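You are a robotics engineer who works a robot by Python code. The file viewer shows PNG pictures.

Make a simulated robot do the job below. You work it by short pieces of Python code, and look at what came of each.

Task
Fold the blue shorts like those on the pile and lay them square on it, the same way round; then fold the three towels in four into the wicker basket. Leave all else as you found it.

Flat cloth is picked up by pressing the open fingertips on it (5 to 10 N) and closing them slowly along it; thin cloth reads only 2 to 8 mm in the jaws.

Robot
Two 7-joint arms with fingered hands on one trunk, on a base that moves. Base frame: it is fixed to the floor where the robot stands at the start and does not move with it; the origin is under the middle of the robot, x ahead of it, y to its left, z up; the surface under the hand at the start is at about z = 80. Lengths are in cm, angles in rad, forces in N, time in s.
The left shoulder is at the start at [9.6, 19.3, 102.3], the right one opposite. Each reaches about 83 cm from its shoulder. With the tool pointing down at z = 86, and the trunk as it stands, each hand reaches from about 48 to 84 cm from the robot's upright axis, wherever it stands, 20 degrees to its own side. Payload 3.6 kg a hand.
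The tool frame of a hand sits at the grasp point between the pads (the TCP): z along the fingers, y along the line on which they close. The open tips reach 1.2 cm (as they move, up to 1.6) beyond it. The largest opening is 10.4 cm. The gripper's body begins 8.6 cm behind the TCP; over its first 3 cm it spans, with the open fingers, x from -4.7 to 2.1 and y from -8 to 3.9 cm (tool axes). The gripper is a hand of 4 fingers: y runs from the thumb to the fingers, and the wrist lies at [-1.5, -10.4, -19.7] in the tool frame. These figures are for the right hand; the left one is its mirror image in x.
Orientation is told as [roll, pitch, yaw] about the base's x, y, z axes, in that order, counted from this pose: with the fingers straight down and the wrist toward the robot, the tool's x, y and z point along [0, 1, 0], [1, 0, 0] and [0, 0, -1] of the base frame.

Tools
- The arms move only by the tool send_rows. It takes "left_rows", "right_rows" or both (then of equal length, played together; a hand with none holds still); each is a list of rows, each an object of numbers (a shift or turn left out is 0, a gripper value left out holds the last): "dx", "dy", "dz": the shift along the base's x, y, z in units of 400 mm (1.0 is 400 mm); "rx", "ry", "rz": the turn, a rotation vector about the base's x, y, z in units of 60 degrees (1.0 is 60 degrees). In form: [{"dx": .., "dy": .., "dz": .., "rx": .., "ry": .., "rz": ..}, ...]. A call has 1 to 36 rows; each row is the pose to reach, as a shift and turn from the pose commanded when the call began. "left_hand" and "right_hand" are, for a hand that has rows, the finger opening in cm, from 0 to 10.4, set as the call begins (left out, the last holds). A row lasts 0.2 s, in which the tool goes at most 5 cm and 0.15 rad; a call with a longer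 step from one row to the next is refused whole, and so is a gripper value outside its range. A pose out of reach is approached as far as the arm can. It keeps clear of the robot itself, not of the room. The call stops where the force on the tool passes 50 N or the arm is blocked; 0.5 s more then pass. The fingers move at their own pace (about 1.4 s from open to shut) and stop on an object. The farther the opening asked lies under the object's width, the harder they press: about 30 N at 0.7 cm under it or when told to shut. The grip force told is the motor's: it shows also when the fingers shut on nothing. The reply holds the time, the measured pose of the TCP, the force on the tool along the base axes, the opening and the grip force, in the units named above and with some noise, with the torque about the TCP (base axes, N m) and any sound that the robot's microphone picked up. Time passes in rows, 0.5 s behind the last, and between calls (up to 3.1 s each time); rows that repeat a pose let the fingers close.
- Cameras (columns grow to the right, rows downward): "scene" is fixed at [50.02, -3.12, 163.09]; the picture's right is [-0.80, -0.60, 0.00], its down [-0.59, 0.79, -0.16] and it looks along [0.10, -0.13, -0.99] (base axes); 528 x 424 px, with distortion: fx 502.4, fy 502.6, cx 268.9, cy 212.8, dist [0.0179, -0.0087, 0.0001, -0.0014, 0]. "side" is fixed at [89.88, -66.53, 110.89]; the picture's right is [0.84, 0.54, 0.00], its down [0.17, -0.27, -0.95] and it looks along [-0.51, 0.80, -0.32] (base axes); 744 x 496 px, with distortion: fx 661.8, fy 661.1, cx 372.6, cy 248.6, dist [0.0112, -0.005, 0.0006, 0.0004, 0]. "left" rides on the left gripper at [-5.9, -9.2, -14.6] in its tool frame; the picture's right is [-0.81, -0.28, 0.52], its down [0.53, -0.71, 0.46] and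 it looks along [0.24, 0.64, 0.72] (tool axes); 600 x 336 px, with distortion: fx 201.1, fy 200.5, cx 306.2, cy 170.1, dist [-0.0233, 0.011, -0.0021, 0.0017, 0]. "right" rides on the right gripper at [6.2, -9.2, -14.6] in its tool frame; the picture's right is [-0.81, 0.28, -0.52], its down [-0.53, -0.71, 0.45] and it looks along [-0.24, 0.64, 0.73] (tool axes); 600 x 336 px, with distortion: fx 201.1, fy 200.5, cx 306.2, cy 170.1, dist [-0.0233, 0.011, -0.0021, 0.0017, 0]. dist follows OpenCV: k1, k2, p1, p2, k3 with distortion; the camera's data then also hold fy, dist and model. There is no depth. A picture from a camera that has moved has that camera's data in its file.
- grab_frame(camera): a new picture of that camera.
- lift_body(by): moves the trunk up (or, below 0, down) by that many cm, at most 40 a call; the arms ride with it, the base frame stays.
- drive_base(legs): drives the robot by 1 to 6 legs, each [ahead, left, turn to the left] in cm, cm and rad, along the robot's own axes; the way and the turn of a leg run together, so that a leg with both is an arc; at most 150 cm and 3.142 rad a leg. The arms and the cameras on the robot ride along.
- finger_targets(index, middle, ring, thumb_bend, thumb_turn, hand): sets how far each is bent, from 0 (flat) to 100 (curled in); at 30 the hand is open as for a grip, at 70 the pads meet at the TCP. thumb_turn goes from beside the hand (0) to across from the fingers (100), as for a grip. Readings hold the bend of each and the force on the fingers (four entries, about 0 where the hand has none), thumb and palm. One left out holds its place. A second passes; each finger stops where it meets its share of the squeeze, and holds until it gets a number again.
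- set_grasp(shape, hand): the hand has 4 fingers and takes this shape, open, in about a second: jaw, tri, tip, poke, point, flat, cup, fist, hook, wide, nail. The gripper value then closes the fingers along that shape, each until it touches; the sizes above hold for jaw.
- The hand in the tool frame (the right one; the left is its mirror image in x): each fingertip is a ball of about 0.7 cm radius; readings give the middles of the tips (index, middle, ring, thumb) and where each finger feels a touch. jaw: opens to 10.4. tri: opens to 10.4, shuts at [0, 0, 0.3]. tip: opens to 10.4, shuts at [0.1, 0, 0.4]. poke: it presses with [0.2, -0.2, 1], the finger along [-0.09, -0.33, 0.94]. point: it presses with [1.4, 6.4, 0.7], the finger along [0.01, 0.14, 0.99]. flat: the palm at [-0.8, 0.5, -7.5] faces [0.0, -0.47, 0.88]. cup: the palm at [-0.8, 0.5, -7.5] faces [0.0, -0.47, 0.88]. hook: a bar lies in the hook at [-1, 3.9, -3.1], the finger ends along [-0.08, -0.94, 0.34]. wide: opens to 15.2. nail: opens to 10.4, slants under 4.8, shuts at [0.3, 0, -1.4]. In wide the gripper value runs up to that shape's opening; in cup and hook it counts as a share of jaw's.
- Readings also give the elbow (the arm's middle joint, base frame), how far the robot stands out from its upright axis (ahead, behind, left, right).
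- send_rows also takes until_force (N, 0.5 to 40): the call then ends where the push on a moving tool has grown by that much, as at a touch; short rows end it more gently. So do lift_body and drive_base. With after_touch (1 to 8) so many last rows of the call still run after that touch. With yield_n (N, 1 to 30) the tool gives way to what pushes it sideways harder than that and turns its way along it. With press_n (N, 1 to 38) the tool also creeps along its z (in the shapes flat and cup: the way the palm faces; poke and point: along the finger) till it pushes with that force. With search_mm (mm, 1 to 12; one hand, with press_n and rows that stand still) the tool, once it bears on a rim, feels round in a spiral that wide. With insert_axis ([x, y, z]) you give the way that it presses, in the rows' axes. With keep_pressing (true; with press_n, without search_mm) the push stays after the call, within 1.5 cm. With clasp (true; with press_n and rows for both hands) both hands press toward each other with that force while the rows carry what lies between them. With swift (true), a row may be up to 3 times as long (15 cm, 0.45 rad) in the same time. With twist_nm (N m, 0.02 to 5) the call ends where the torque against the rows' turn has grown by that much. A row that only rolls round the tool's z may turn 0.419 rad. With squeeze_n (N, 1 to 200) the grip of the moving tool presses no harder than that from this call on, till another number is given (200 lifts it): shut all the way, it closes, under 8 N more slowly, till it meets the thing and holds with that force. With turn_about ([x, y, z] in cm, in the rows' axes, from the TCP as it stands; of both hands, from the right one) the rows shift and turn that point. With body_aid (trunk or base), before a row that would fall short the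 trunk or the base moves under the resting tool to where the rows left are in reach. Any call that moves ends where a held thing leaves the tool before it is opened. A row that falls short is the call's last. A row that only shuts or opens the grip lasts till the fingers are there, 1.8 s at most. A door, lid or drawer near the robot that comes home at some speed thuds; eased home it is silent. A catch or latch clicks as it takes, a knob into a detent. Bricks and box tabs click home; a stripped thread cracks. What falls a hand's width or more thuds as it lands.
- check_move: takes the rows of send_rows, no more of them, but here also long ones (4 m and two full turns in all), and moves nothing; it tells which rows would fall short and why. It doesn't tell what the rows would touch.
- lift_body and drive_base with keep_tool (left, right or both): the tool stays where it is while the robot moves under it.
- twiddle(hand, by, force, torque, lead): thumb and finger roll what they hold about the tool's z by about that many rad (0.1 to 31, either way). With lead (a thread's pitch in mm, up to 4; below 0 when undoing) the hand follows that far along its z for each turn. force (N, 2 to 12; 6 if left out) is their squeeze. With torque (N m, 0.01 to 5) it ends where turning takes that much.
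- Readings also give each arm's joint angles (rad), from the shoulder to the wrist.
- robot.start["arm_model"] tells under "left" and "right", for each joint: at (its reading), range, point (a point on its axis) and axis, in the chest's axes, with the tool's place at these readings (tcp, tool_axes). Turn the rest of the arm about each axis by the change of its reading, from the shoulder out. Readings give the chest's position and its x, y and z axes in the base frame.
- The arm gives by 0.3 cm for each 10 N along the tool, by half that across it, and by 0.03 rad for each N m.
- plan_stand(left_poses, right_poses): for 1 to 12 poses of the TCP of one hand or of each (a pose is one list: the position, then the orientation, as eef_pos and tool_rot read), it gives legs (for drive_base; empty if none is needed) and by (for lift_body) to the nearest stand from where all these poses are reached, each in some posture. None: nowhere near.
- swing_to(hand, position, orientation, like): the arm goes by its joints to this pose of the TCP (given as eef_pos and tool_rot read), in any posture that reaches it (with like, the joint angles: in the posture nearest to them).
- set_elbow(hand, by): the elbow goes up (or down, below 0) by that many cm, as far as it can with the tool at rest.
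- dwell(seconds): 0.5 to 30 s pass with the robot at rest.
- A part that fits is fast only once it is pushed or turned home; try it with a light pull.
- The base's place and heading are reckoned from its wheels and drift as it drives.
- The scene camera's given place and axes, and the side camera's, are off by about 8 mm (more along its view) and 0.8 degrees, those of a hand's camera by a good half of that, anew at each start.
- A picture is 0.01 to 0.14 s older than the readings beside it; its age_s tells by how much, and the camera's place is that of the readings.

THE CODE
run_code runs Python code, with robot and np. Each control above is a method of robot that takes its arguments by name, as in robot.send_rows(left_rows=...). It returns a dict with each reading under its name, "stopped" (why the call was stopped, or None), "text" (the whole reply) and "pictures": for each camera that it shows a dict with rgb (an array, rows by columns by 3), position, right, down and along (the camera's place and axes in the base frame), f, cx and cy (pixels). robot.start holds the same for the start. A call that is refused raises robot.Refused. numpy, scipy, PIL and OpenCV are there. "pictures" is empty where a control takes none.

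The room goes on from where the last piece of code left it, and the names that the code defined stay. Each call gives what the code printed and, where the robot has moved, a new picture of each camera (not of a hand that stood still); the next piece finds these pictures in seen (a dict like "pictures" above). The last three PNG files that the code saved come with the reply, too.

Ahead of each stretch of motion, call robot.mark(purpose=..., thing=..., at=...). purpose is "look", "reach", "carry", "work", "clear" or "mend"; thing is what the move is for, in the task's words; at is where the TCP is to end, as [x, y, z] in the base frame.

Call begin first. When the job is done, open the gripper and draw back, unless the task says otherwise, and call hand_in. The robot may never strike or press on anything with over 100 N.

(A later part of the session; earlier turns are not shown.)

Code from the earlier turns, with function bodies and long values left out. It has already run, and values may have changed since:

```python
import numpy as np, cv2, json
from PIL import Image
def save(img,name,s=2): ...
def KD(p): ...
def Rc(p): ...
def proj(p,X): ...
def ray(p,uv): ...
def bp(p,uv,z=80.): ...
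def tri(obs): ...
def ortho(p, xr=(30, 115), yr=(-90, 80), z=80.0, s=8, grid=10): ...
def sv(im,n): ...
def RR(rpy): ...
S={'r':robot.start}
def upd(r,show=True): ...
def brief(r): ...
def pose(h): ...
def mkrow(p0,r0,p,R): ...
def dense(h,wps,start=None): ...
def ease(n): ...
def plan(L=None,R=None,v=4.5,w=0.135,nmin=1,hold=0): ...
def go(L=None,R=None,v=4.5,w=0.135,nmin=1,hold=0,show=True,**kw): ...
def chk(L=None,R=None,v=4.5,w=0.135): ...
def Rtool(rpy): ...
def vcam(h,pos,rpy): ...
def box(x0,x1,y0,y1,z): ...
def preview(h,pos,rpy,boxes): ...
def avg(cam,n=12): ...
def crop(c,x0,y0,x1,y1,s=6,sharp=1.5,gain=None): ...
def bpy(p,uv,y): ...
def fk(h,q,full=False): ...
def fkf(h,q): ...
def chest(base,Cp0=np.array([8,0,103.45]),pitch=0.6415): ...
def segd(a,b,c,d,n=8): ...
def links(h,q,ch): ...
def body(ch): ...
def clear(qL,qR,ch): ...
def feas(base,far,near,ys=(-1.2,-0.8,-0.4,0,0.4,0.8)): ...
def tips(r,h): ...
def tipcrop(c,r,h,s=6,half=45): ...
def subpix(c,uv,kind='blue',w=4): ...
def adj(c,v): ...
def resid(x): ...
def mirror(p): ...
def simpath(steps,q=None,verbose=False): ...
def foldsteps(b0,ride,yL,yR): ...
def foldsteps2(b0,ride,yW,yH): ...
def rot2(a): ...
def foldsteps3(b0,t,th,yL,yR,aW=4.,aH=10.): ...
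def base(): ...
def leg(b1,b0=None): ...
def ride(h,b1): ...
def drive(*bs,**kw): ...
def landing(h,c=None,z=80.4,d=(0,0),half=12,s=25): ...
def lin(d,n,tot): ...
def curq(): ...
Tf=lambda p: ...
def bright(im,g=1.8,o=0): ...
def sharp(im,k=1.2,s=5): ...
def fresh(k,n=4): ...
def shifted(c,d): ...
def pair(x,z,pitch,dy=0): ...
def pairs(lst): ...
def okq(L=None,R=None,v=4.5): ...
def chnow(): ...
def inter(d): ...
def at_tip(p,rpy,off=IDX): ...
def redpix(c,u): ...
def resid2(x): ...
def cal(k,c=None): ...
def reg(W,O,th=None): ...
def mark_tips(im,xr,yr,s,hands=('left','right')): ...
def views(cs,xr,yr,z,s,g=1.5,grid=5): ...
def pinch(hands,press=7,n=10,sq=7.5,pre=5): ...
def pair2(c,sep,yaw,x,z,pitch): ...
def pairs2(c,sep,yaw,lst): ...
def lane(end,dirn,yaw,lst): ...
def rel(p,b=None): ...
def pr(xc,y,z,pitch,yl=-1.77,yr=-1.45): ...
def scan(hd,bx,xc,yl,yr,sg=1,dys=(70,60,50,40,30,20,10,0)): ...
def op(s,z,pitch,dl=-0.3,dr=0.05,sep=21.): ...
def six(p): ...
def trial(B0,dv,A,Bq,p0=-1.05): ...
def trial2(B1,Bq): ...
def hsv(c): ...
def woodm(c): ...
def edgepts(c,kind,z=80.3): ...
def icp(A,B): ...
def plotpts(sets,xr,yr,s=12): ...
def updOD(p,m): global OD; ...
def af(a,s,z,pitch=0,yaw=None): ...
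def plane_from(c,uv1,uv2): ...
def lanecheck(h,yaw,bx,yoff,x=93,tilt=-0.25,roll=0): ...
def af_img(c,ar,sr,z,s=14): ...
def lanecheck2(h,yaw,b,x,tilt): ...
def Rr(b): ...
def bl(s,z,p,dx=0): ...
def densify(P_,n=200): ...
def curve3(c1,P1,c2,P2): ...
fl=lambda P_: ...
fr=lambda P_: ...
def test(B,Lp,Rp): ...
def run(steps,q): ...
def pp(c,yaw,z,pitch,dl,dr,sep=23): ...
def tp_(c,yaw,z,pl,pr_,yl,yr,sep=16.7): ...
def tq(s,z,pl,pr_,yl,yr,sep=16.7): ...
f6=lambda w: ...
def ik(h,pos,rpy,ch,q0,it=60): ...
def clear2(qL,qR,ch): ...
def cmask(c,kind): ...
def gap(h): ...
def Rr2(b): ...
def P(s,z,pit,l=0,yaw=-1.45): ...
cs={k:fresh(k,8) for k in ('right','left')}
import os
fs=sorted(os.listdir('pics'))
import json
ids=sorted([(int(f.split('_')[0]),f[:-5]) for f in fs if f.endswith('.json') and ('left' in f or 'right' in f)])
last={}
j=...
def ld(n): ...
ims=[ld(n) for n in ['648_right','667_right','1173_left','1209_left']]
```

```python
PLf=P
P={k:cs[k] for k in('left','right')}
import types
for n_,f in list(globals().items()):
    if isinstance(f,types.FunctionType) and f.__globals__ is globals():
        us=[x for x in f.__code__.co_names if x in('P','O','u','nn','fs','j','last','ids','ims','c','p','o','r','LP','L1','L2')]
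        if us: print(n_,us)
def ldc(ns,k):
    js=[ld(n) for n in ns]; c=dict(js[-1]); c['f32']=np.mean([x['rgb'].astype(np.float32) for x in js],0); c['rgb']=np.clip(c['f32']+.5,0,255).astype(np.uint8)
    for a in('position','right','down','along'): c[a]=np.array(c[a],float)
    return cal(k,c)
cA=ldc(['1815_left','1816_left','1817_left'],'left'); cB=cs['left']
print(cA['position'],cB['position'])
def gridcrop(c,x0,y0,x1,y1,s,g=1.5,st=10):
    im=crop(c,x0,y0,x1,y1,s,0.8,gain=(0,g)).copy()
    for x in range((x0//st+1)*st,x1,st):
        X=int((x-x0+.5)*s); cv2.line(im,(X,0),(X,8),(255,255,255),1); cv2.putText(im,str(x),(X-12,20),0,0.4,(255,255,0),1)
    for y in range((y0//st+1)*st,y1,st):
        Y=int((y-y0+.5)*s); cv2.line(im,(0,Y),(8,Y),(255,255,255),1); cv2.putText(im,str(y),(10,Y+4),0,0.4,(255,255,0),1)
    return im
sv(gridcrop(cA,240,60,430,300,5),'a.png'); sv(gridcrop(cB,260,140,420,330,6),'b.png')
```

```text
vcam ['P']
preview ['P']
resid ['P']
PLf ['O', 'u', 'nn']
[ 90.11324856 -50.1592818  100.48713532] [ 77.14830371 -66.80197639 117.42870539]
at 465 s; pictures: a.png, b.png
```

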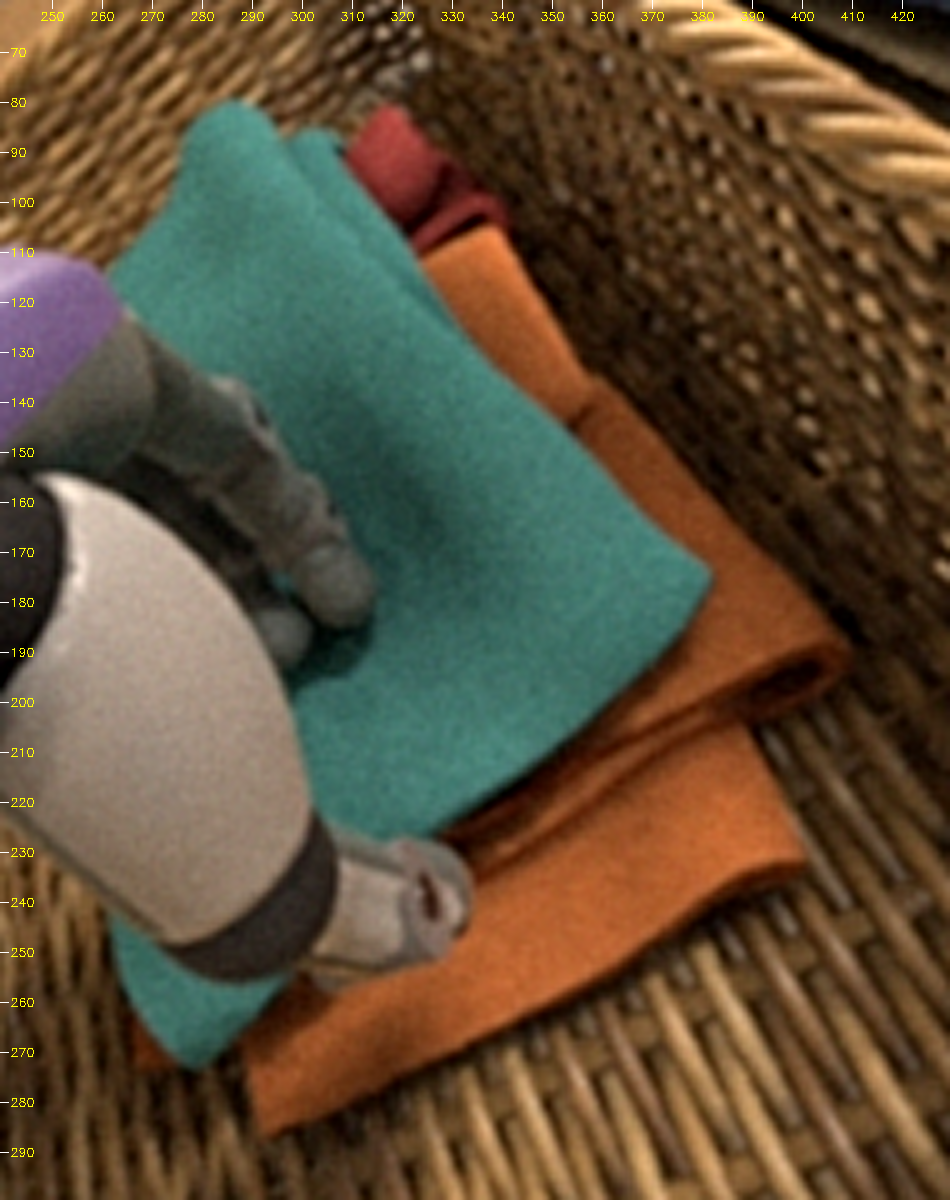

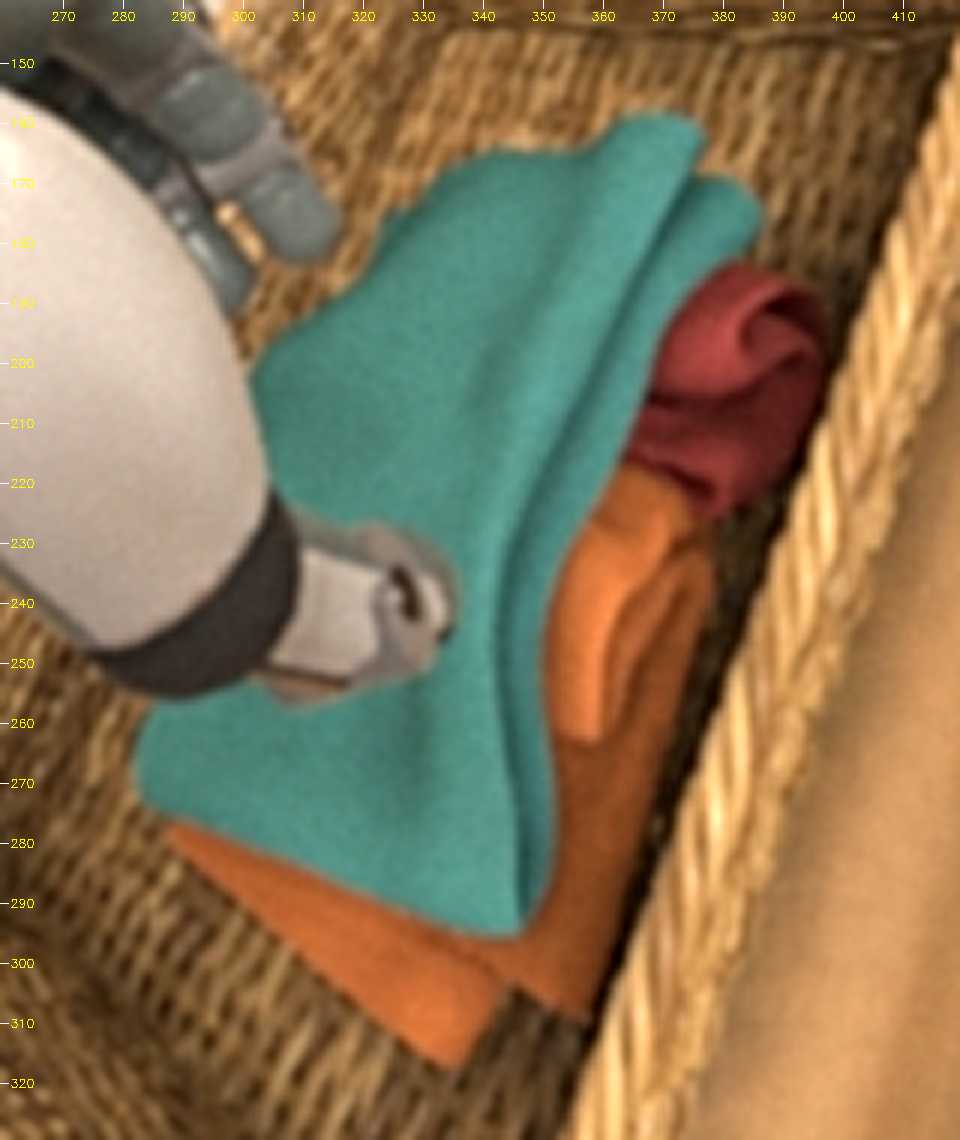

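```python
for nm,a,b in [('teal near fold',(381.5,174),(347,294)),('teal far fold',(277,272),(283,271)),('or bottom near',(400,232),(335,317)),('or top near',(409,190),(358,309)),('or flap corner',(353,144),(359,262)),('teal tail top',(287,80),(373,159)),('teal tail low',(305,86),(384,172)),('red top',(317,81),(382,187))]:
    X,e=tri([(cA,a),(cB,b)]); print(nm,X.round(1),e)
print(bp(cA,[(325,228),(355,205)],85.3).round(1),bp(cA,[(325,228),(355,205)],84).round(1))
sv(np.hstack([views([cB],(80,120),(-100,-44),80.8,14,1.4)]),'a.png')
```

```text
teal near fold [ 90.6 -60.4  84.2] [array([0.7, 0. ]), array([-0.3, -0.4])]
teal far fold [103.4 -55.5  83.9] [array([-0.9,  0.1]), array([0.4, 0.2])]
or bottom near [ 91.5 -55.9  81.6] [array([0.4, 0.1]), array([-0.1, -0.3])]
or top near [ 89.1 -59.3  81.4] [array([0.9, 0.1]), array([-0.3, -0.6])]
or flap corner [ 91.6 -65.4  84. ] [array([ 2.3, -0.1]), array([-1.1, -1.3])]
teal tail top [ 97.  -82.4  86.8] [array([-0.8, -0. ]), array([0.5, 0.3])]
teal tail low [ 95.  -81.5  84.6] [array([-0.4, -0. ]), array([0.3, 0.2])]
red top [ 92.9 -77.9  86.2] [array([-2.1,  0. ]), array([1.4, 1.1])]
[[ 96.7 -57.2  85.3]
 [ 93.6 -58.1  85.3]] [[ 97.3 -57.8  84. ]
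 [ 93.9 -58.8  84. ]]
at 465 s; pictures: a.png
```

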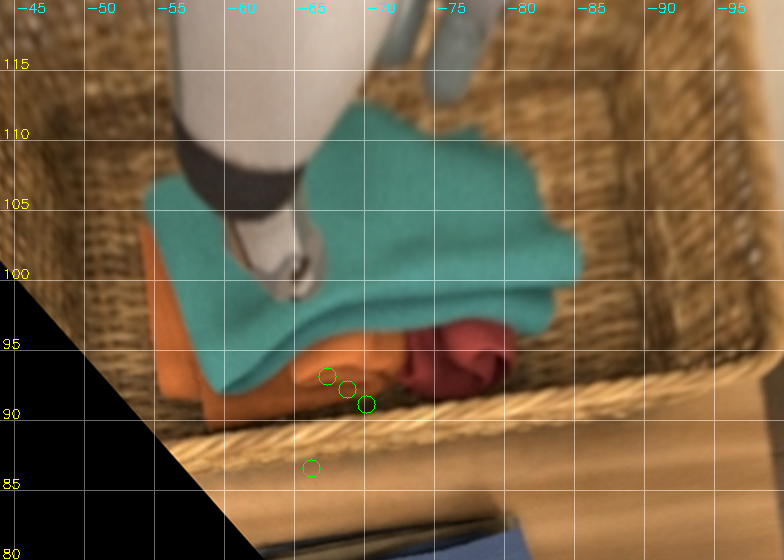

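```python
sv(np.hstack([views([cA],(80,120),(-70,-40),90,16,1.4),views([cB],(80,120),(-70,-40),90,16,1.4),views([cA],(80,120),(-70,-40),82.3,16,1.4)]),'a.png')
cA0=ldc(['1803_left','1804_left','1805_left'],'left')
sv(np.hstack([views([cA0],(85,110),(-70,-48),82.2,26,1.4),views([cA],(85,110),(-70,-48),84,26,1.4)]),'b.png')
```

```text
at 465 s; pictures: a.png, b.png
```

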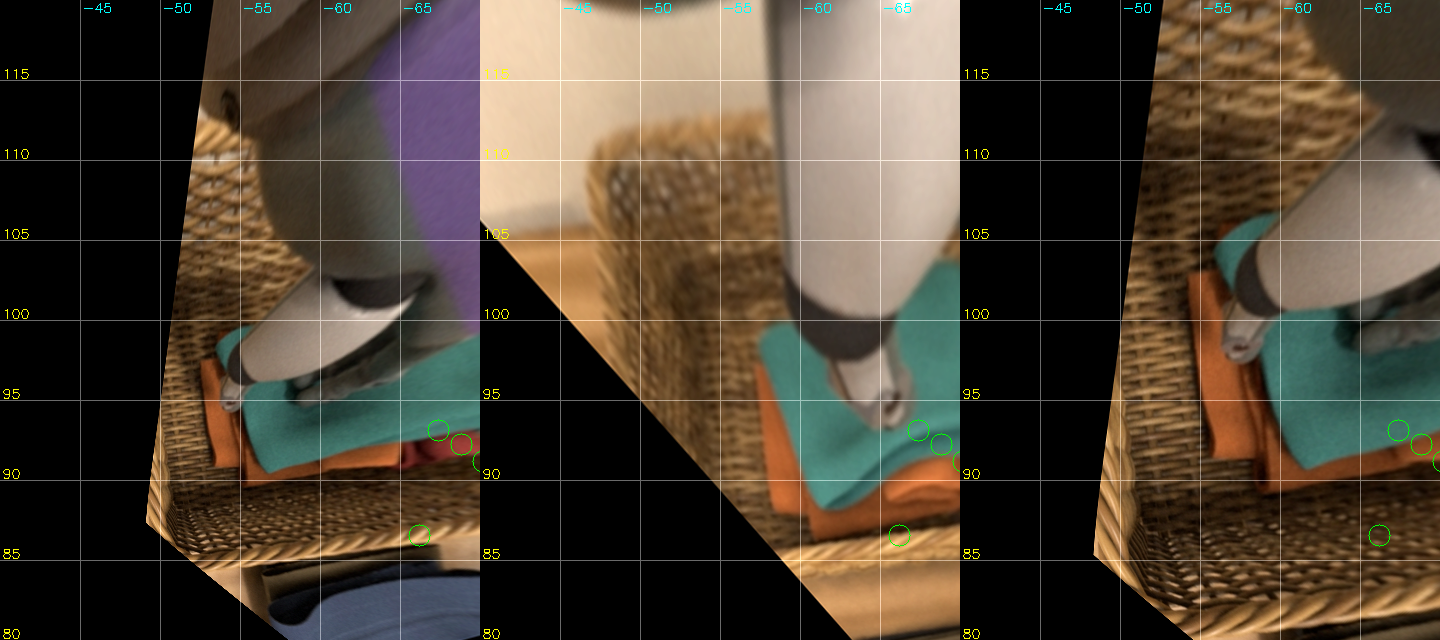

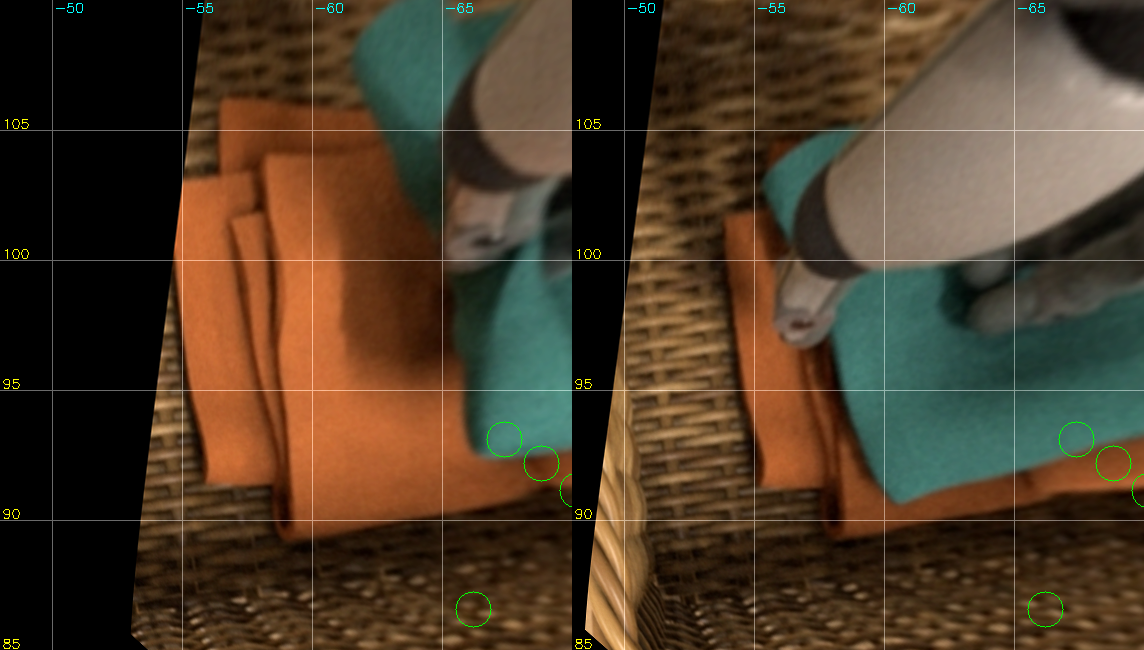

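```python
G=[97.2,-58.5]
L3=[([94.5,-62,97],[0,-0.15,-1.05]),([97.1,-58.9,90.5],[0,-0.2,-1.3]),([*G,86.8],[0,-0.2,-1.3])]
print(okq(L3+[([*G,84.2],[0,-0.2,-1.3])],None,3.5))
robot.mark(purpose='mend',thing='teal towel (lift it off the orange and red towels)',at=[*G,84.2])
r=go(L3,v=3.5,left_hand=3.4)
r=go([([*G,84.2],[0,-0.2,-1.3])],v=0.7,until_force=4)
print(tips(S['r'],'left').round(1))
c=fresh('left',4); sv(gridcrop(c,220,80,440,320,5),'a.png')
```

```text
every row is in reach
t 467.9 stopped: None base [31.35, -80.32, -0.414]
  left [97.19, -58.54, 86.76] [-0.004, -0.197, -1.306] F [-0.1, -0.1, -0.1] w 3.28 gf 0.0 ff [0.1, 0.0, 0.0, 0.0, 0.0, 0.0] elb [66.5, -41.5, 99.8]
  right [65.84, -121.72, 105.95] [0.0, -0.145, 0.035] F [-0.8, -0.3, -0.2] w 4.21 gf 0.1 ff [0.1, 0.1, 0.0, 0.0, 0.0, 0.0] elb [31.6, -132.8, 106.4]
  >> left joints allow a turn about the tool's z of: [0.873, -4.189] | stops so far: 1
t 469.5 stopped: None base [31.35, -80.32, -0.414]
  left [97.2, -58.52, 84.4] [0.0, -0.202, -1.297] F [-0.4, -0.2, 3.0] w 3.31 gf 0.0 ff [0.1, 0.0, 0.0, 0.1, 0.0, 0.0] elb [66.1, -41.2, 99.5]
  right [65.82, -121.72, 105.96] [0.0, -0.145, 0.035] F [-1.2, -0.2, -0.7] w 4.21 gf 0.0 ff [0.0, 0.0, 0.0, 0.0, 0.0, 0.0] elb [31.6, -132.8, 106.4]
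  >> left joints allow a turn about the tool's z of: [0.873, -4.189] | stops so far: 1
[[ 97.3 -61.   84.5]
 [ 98.9 -60.5  84.4]
 [100.5 -60.2  84.9]
 [ 96.5 -56.3  83.6]]
at 470 s; pictures: scene, left, side, a.png
```

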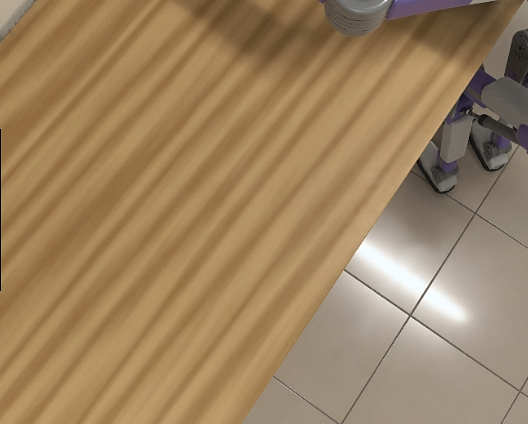

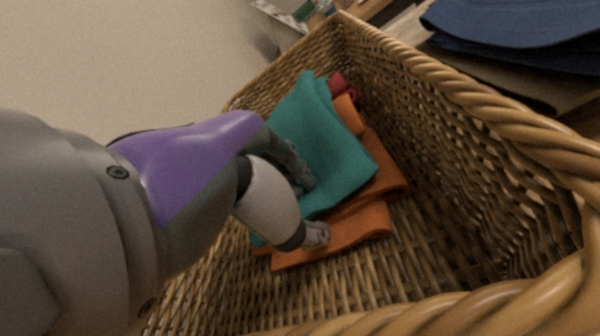

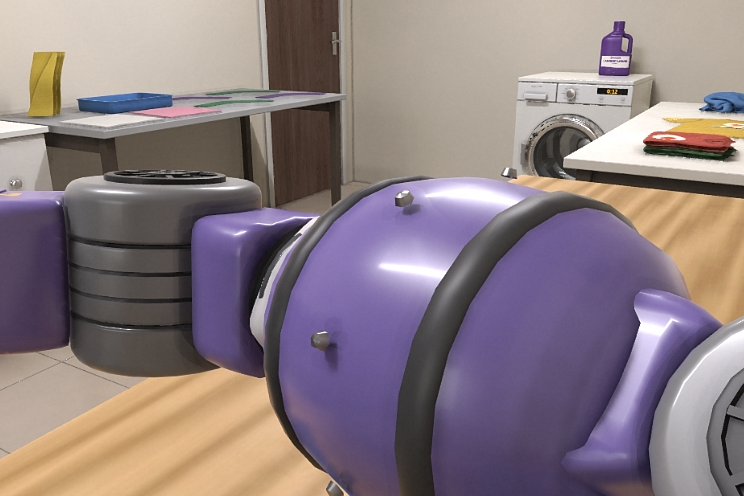

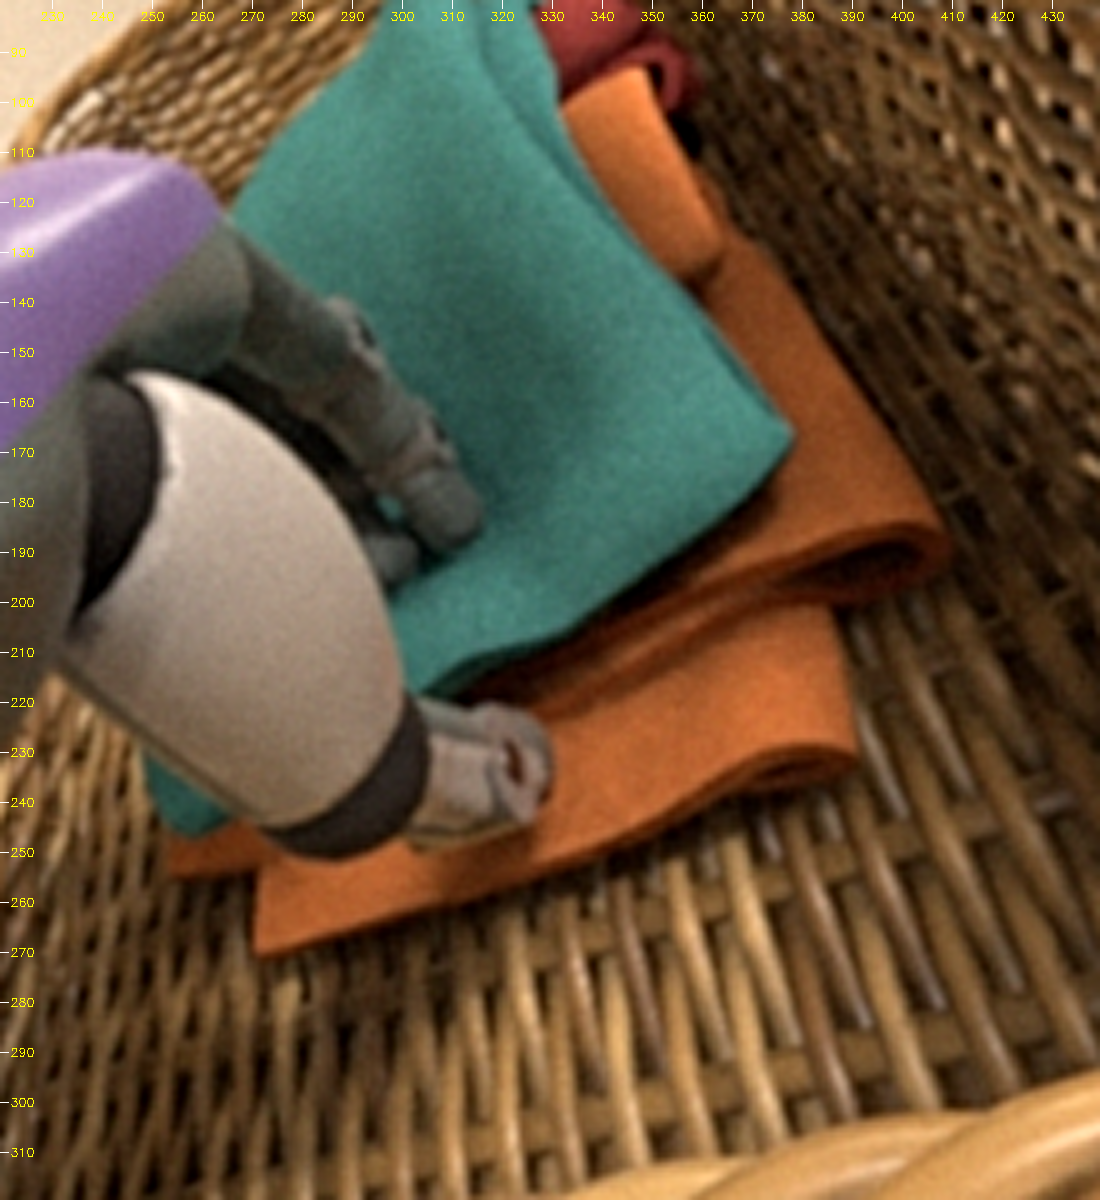

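```python
r=go([([97.35,-59.1,84.45],[0,-0.2,-1.3])],nmin=5,left_hand=0,squeeze_n=7.5)
print(gap('left'))
r=go([([97.35,-59.1,84.6],[0,-0.2,-1.3])],nmin=3,left_hand=0,squeeze_n=24)
print(gap('left'), tips(S['r'],'left').round(1))
c=fresh('left',4); sv(gridcrop(c,220,80,440,320,5),'a.png')
```

```text
t 471.5 stopped: None base [31.35, -80.32, -0.414]
  left [97.34, -59.06, 84.49] [0.002, -0.204, -1.297] F [0.1, -1.1, 4.7] w 0.14 gf 7.5 ff [0.0, 0.0, 0.1, 0.1, 0.0, 0.1] elb [66.3, -41.4, 99.4]
  right [65.8, -121.73, 105.96] [0.0, -0.145, 0.035] F [-1.1, -0.1, -0.5] w 4.21 gf 0.1 ff [0.1, 0.0, 0.0, 0.0, 0.0, 0.0] elb [31.6, -132.8, 106.4]
  >> left joints allow a turn about the tool's z of: [0.873, -4.189] | stops so far: 1
2.14
t 472.6 stopped: None base [31.35, -80.32, -0.414]
  left [97.36, -59.15, 84.57] [0.0, -0.199, -1.306] F [0.5, -0.7, 4.5] w 0.0 gf 24.2 ff [0.0, 0.0, 0.0, 0.0, 0.0, 0.0] elb [66.5, -41.6, 99.2]
  right [65.8, -121.73, 105.96] [0.0, -0.145, 0.035] F [-0.8, 0.0, -0.3] w 4.21 gf 0.1 ff [0.0, 0.0, 0.0, 0.0, 0.1, 0.0] elb [31.6, -132.8, 106.4]
  >> left joints allow a turn about the tool's z of: [0.873, -4.189] | stops so far: 1
1.8 [[ 96.9 -60.1  84.2]
 [ 98.6 -59.5  84.4]
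 [100.1 -58.6  84.5]
 [ 96.9 -58.3  84.1]]
at 473 s; pictures: scene, left, side, a.png
```

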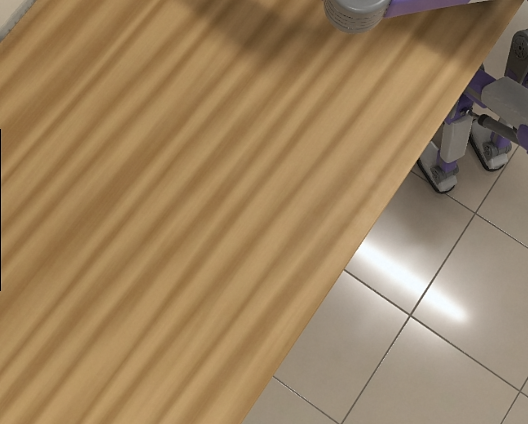

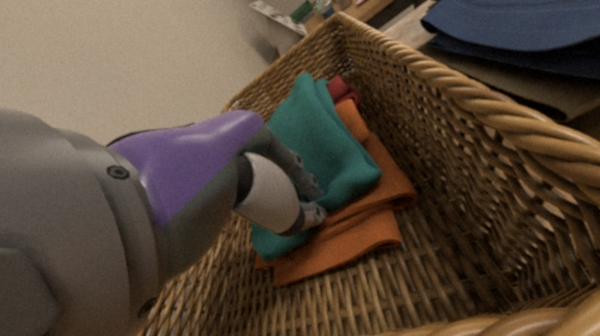

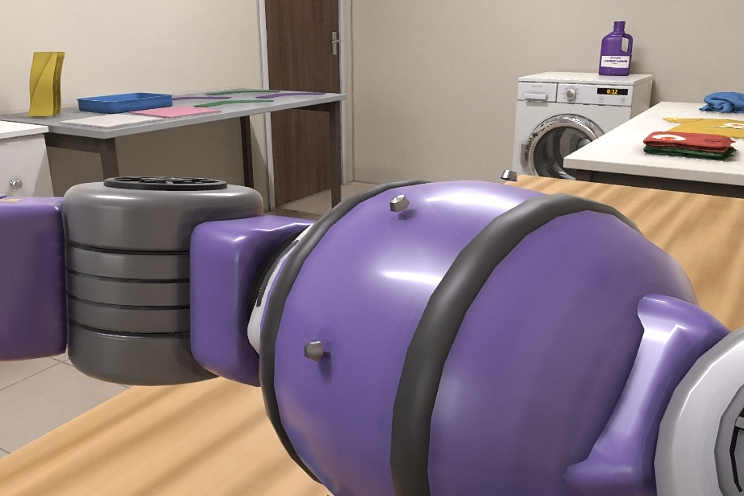

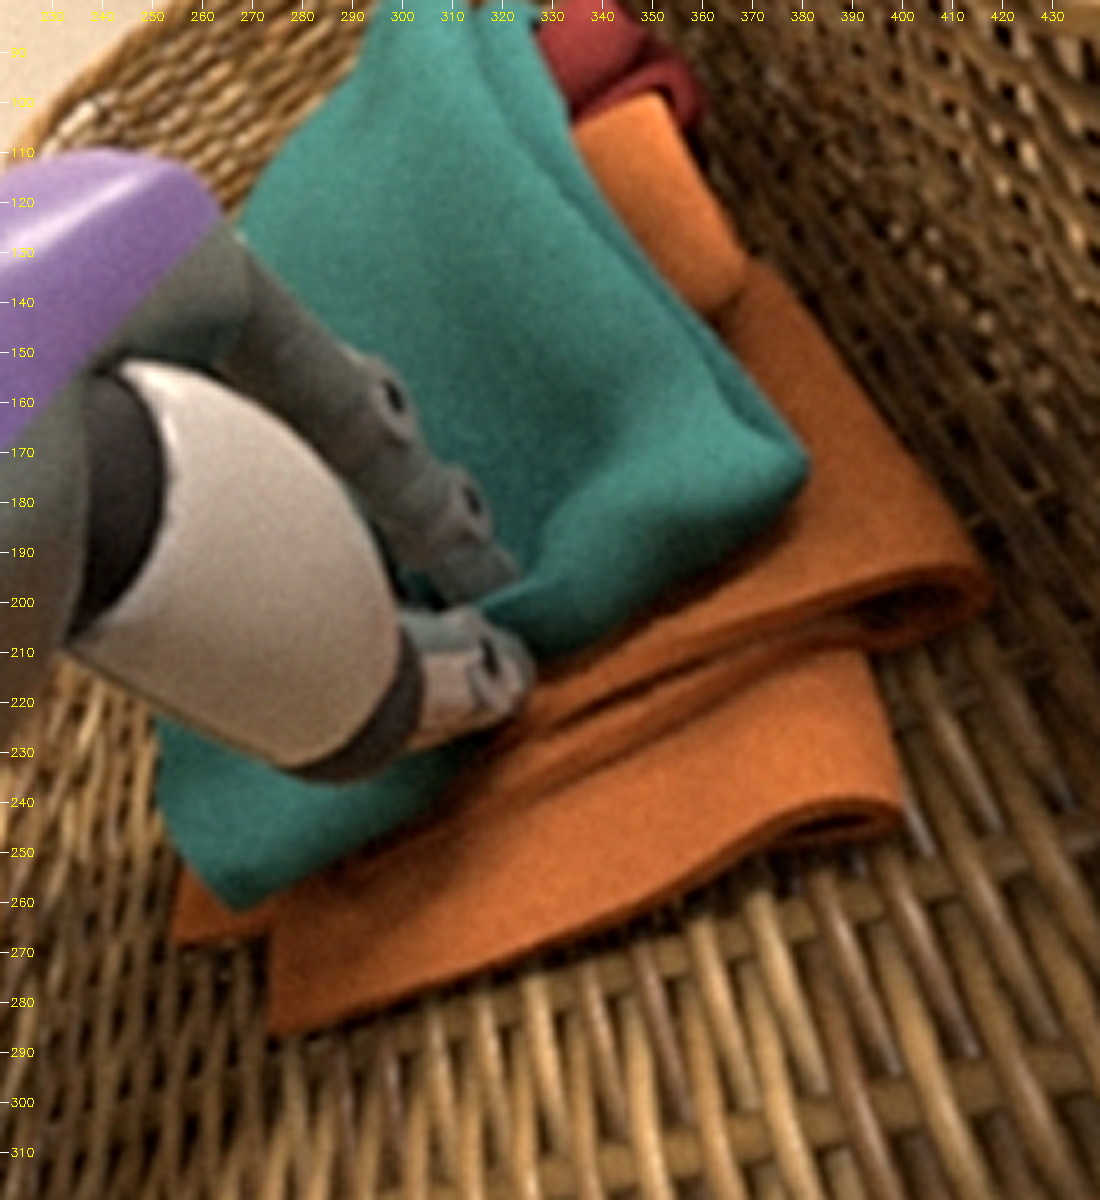

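```python
L4=[([97.6,-60.3,88],[0,-0.2,-1.3]),([98.6,-65,94],[0,-0.25,-1.35])]
L5=[([99.7,-72,101],[0,-0.35,-1.4]),([100.3,-77,108],[0,-0.45,-1.43]),([100.3,-77,116],[0,-0.55,-1.43])]
print(okq(L4+L5,None,3))
robot.mark(purpose='mend',thing='teal towel (lift it off the orange and red towels)',at=[100.3,-77.,116.])
r=go(L4,v=2)
print(gap('left'))
cs={k:fresh(k,4) for k in ('right','left')}
sv(gridcrop(cs['left'],220,60,460,336,4),'a.png'); sv(crop(cs['right'],0,0,240,130,5,1.0,gain=(0,1.6)),'b.png')
```

```text
every row is in reach
t 474.7 stopped: None base [31.35, -80.32, -0.414]
  left [98.6, -65.01, 93.78] [0.0, -0.246, -1.346] F [0.3, 0.0, -0.6] w 0.0 gf 23.9 ff [0.0, 0.1, 0.0, 0.1, 0.1, 0.0] elb [70.3, -44.8, 100.0]
  right [65.85, -121.71, 105.96] [0.0, -0.145, 0.035] F [-0.6, -0.1, -0.4] w 4.21 gf 0.1 ff [0.0, 0.0, 0.1, 0.0, 0.0, 0.1] elb [31.5, -132.8, 106.5]
  >> left joints allow a turn about the tool's z of: [0.698, -3.665] | stops so far: 1
1.77
at 475 s; pictures: scene, left, side, a.png, b.png
```

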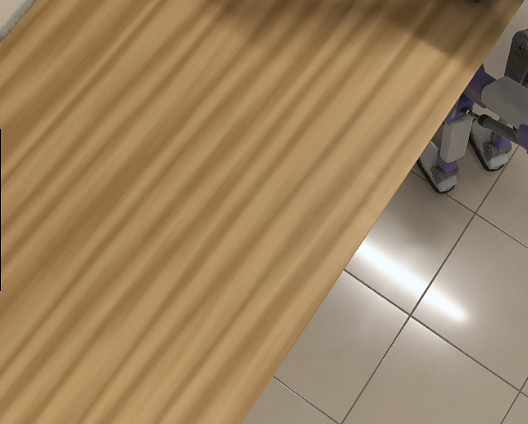

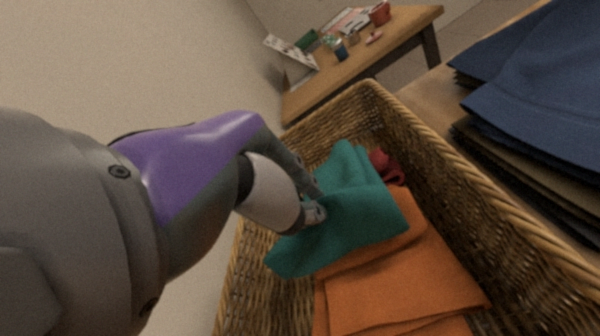

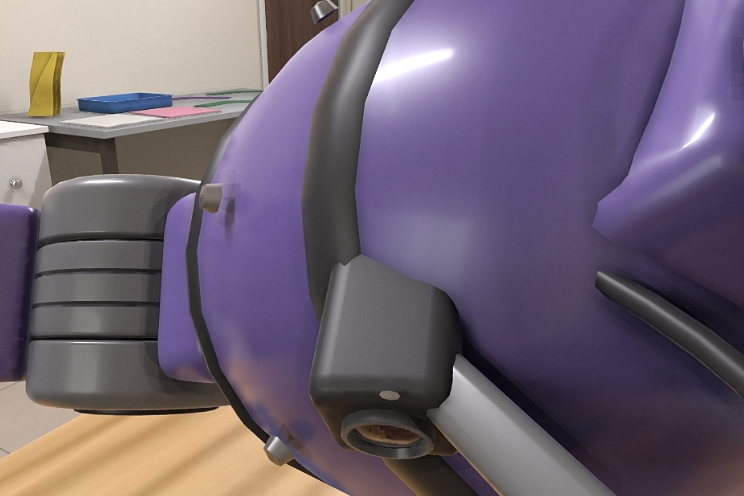

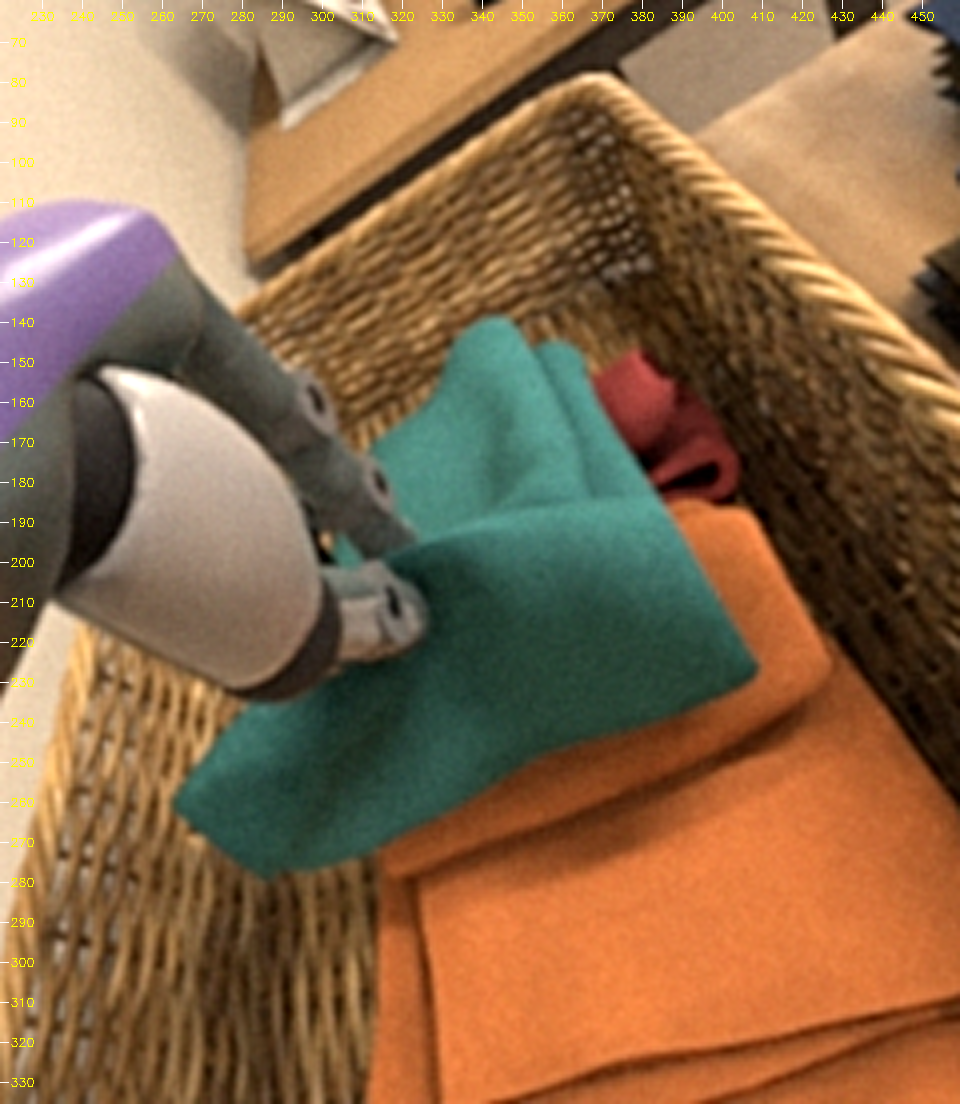

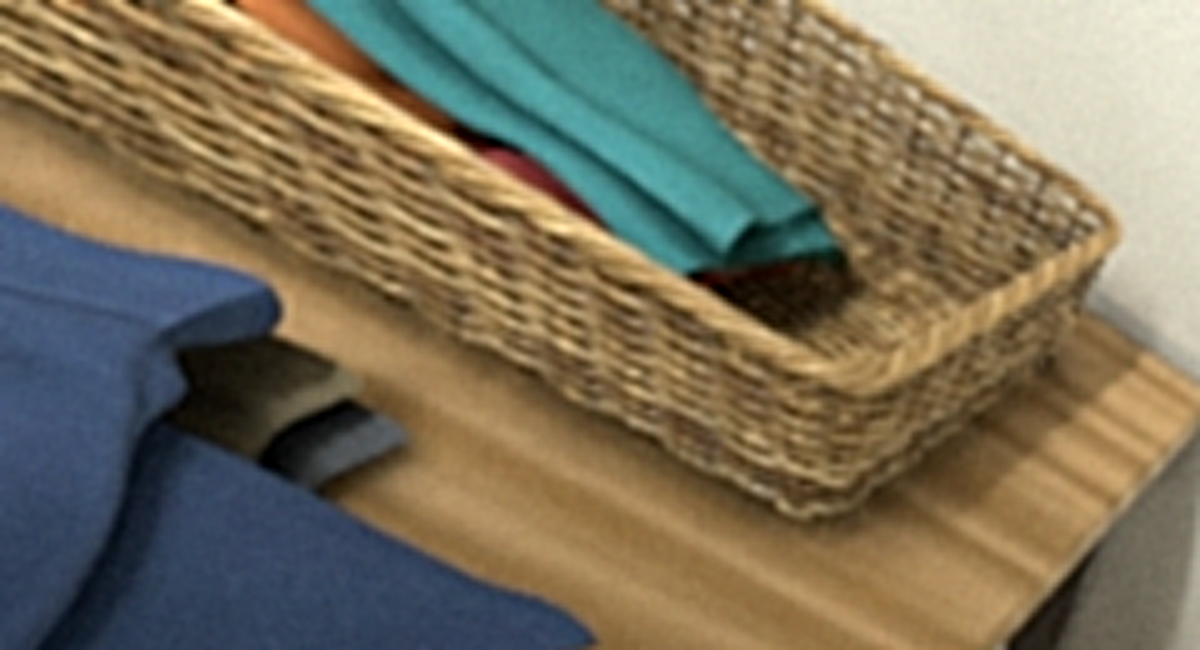

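```python
L5=[([99.7,-72,101],[0,-0.35,-1.4]),([100.3,-77,108],[0,-0.45,-1.43]),([100.3,-77,115],[0,-0.55,-1.43])]
L6=[([99.5,-70,118],[0,-0.6,-1.43]),([97,-52,118],[0,-0.6,-1.43]),([95.3,-40,117.5],[0,-0.6,-1.43])]
R6=[([76,-106,106],[0,-0.12,0.1]),([86,-88,101],[0,-0.1,0.12])]
print(okq(L5,None,3)); print(okq(L5+L6,R6,4))
robot.mark(purpose='mend',thing='teal towel (lift it off the orange and red towels)',at=[100.3,-77.,115.])
r=go(L5,v=3)
print(gap('left'))
if gap('left')>1.55:
    print(okq(L6,R6,3.5))
    robot.mark(purpose='mend',thing='orange and red towels (reach to straighten them, teal held aside)',at=[86.,-88.,101.])
    r=go(L6,R6,v=3.5)
print(gap('left'))
cs={k:fresh(k,4) for k in ('right','left')}
sv(crop(cs['right'],0,0,600,336,2,0.8,gain=(0,1.3)),'a.png'); sv(gridcrop(cs['right'],120,80,320,260,6),'b.png')
```

```text
every row is in reach
left hand would fall short: row 13, 14, 15, 16, 17, 18, 19, 20, 21 (row 13: the arm is stretched; short by 1.7 cm and 0.0 rad; no clear posture reaches the last pose from here; it does with the base 14.1 cm ahead and 14.1 to the l
t 477.6 stopped: None base [31.35, -80.32, -0.414]
  left [100.3, -76.95, 115.03] [-0.002, -0.546, -1.433] F [0.0, 0.1, -0.8] w 0.0 gf 24.0 ff [0.0, 0.0, 0.0, 0.0, 0.1, 0.0] elb [76.6, -56.0, 108.3]
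  right [65.83, -121.72, 105.95] [0.0, -0.145, 0.035] F [-0.9, -0.2, -0.3] w 4.21 gf 0.2 ff [0.0, 0.0, 0.0, 0.0, 0.0, 0.0] elb [31.5, -132.8, 106.5]
  >> left joints allow a turn about the tool's z of: [0.175, -2.793] | stops so far: 1
1.7
left hand would fall short: row 6, 7, 8, 9, 10, 11, 12, 13, 14 (row 6: the arm is stretched; short by 2.4 cm and 0.0 rad; no clear posture reaches the last pose from here; it does with the base 14.1 cm ahead and 14.1 to the left; 
t 479.3 stopped: None base [31.36, -80.32, -0.414]
  left [98.62, -63.99, 117.97] [0.0, -0.606, -1.424] F [0.4, -0.1, -0.7] w 0.0 gf 24.4 ff [0.0, 0.1, 0.0, 0.0, 0.1, 0.0] elb [73.6, -54.7, 115.2]
  right [75.19, -107.44, 106.02] [-0.002, -0.126, 0.094] F [-0.4, 0.3, 0.0] w 4.21 gf 0.0 ff [0.0, 0.0, 0.1, 0.0, 0.1, 0.0] elb [45.6, -129.0, 110.4]
  >> left hand out of reach, approached as far as the arm can: row 6 (row 6: the arm is stretched; short by 2.4 cm and 0.0 rad) | left joints allow a turn about the tool's z of: [0.0, 0.0] | right joints allow a turn about the tool's z of: [1.571, -2.269] | stops so far: 1
1.64
at 480 s; pictures: scene, right, left, side, a.png, b.png
```

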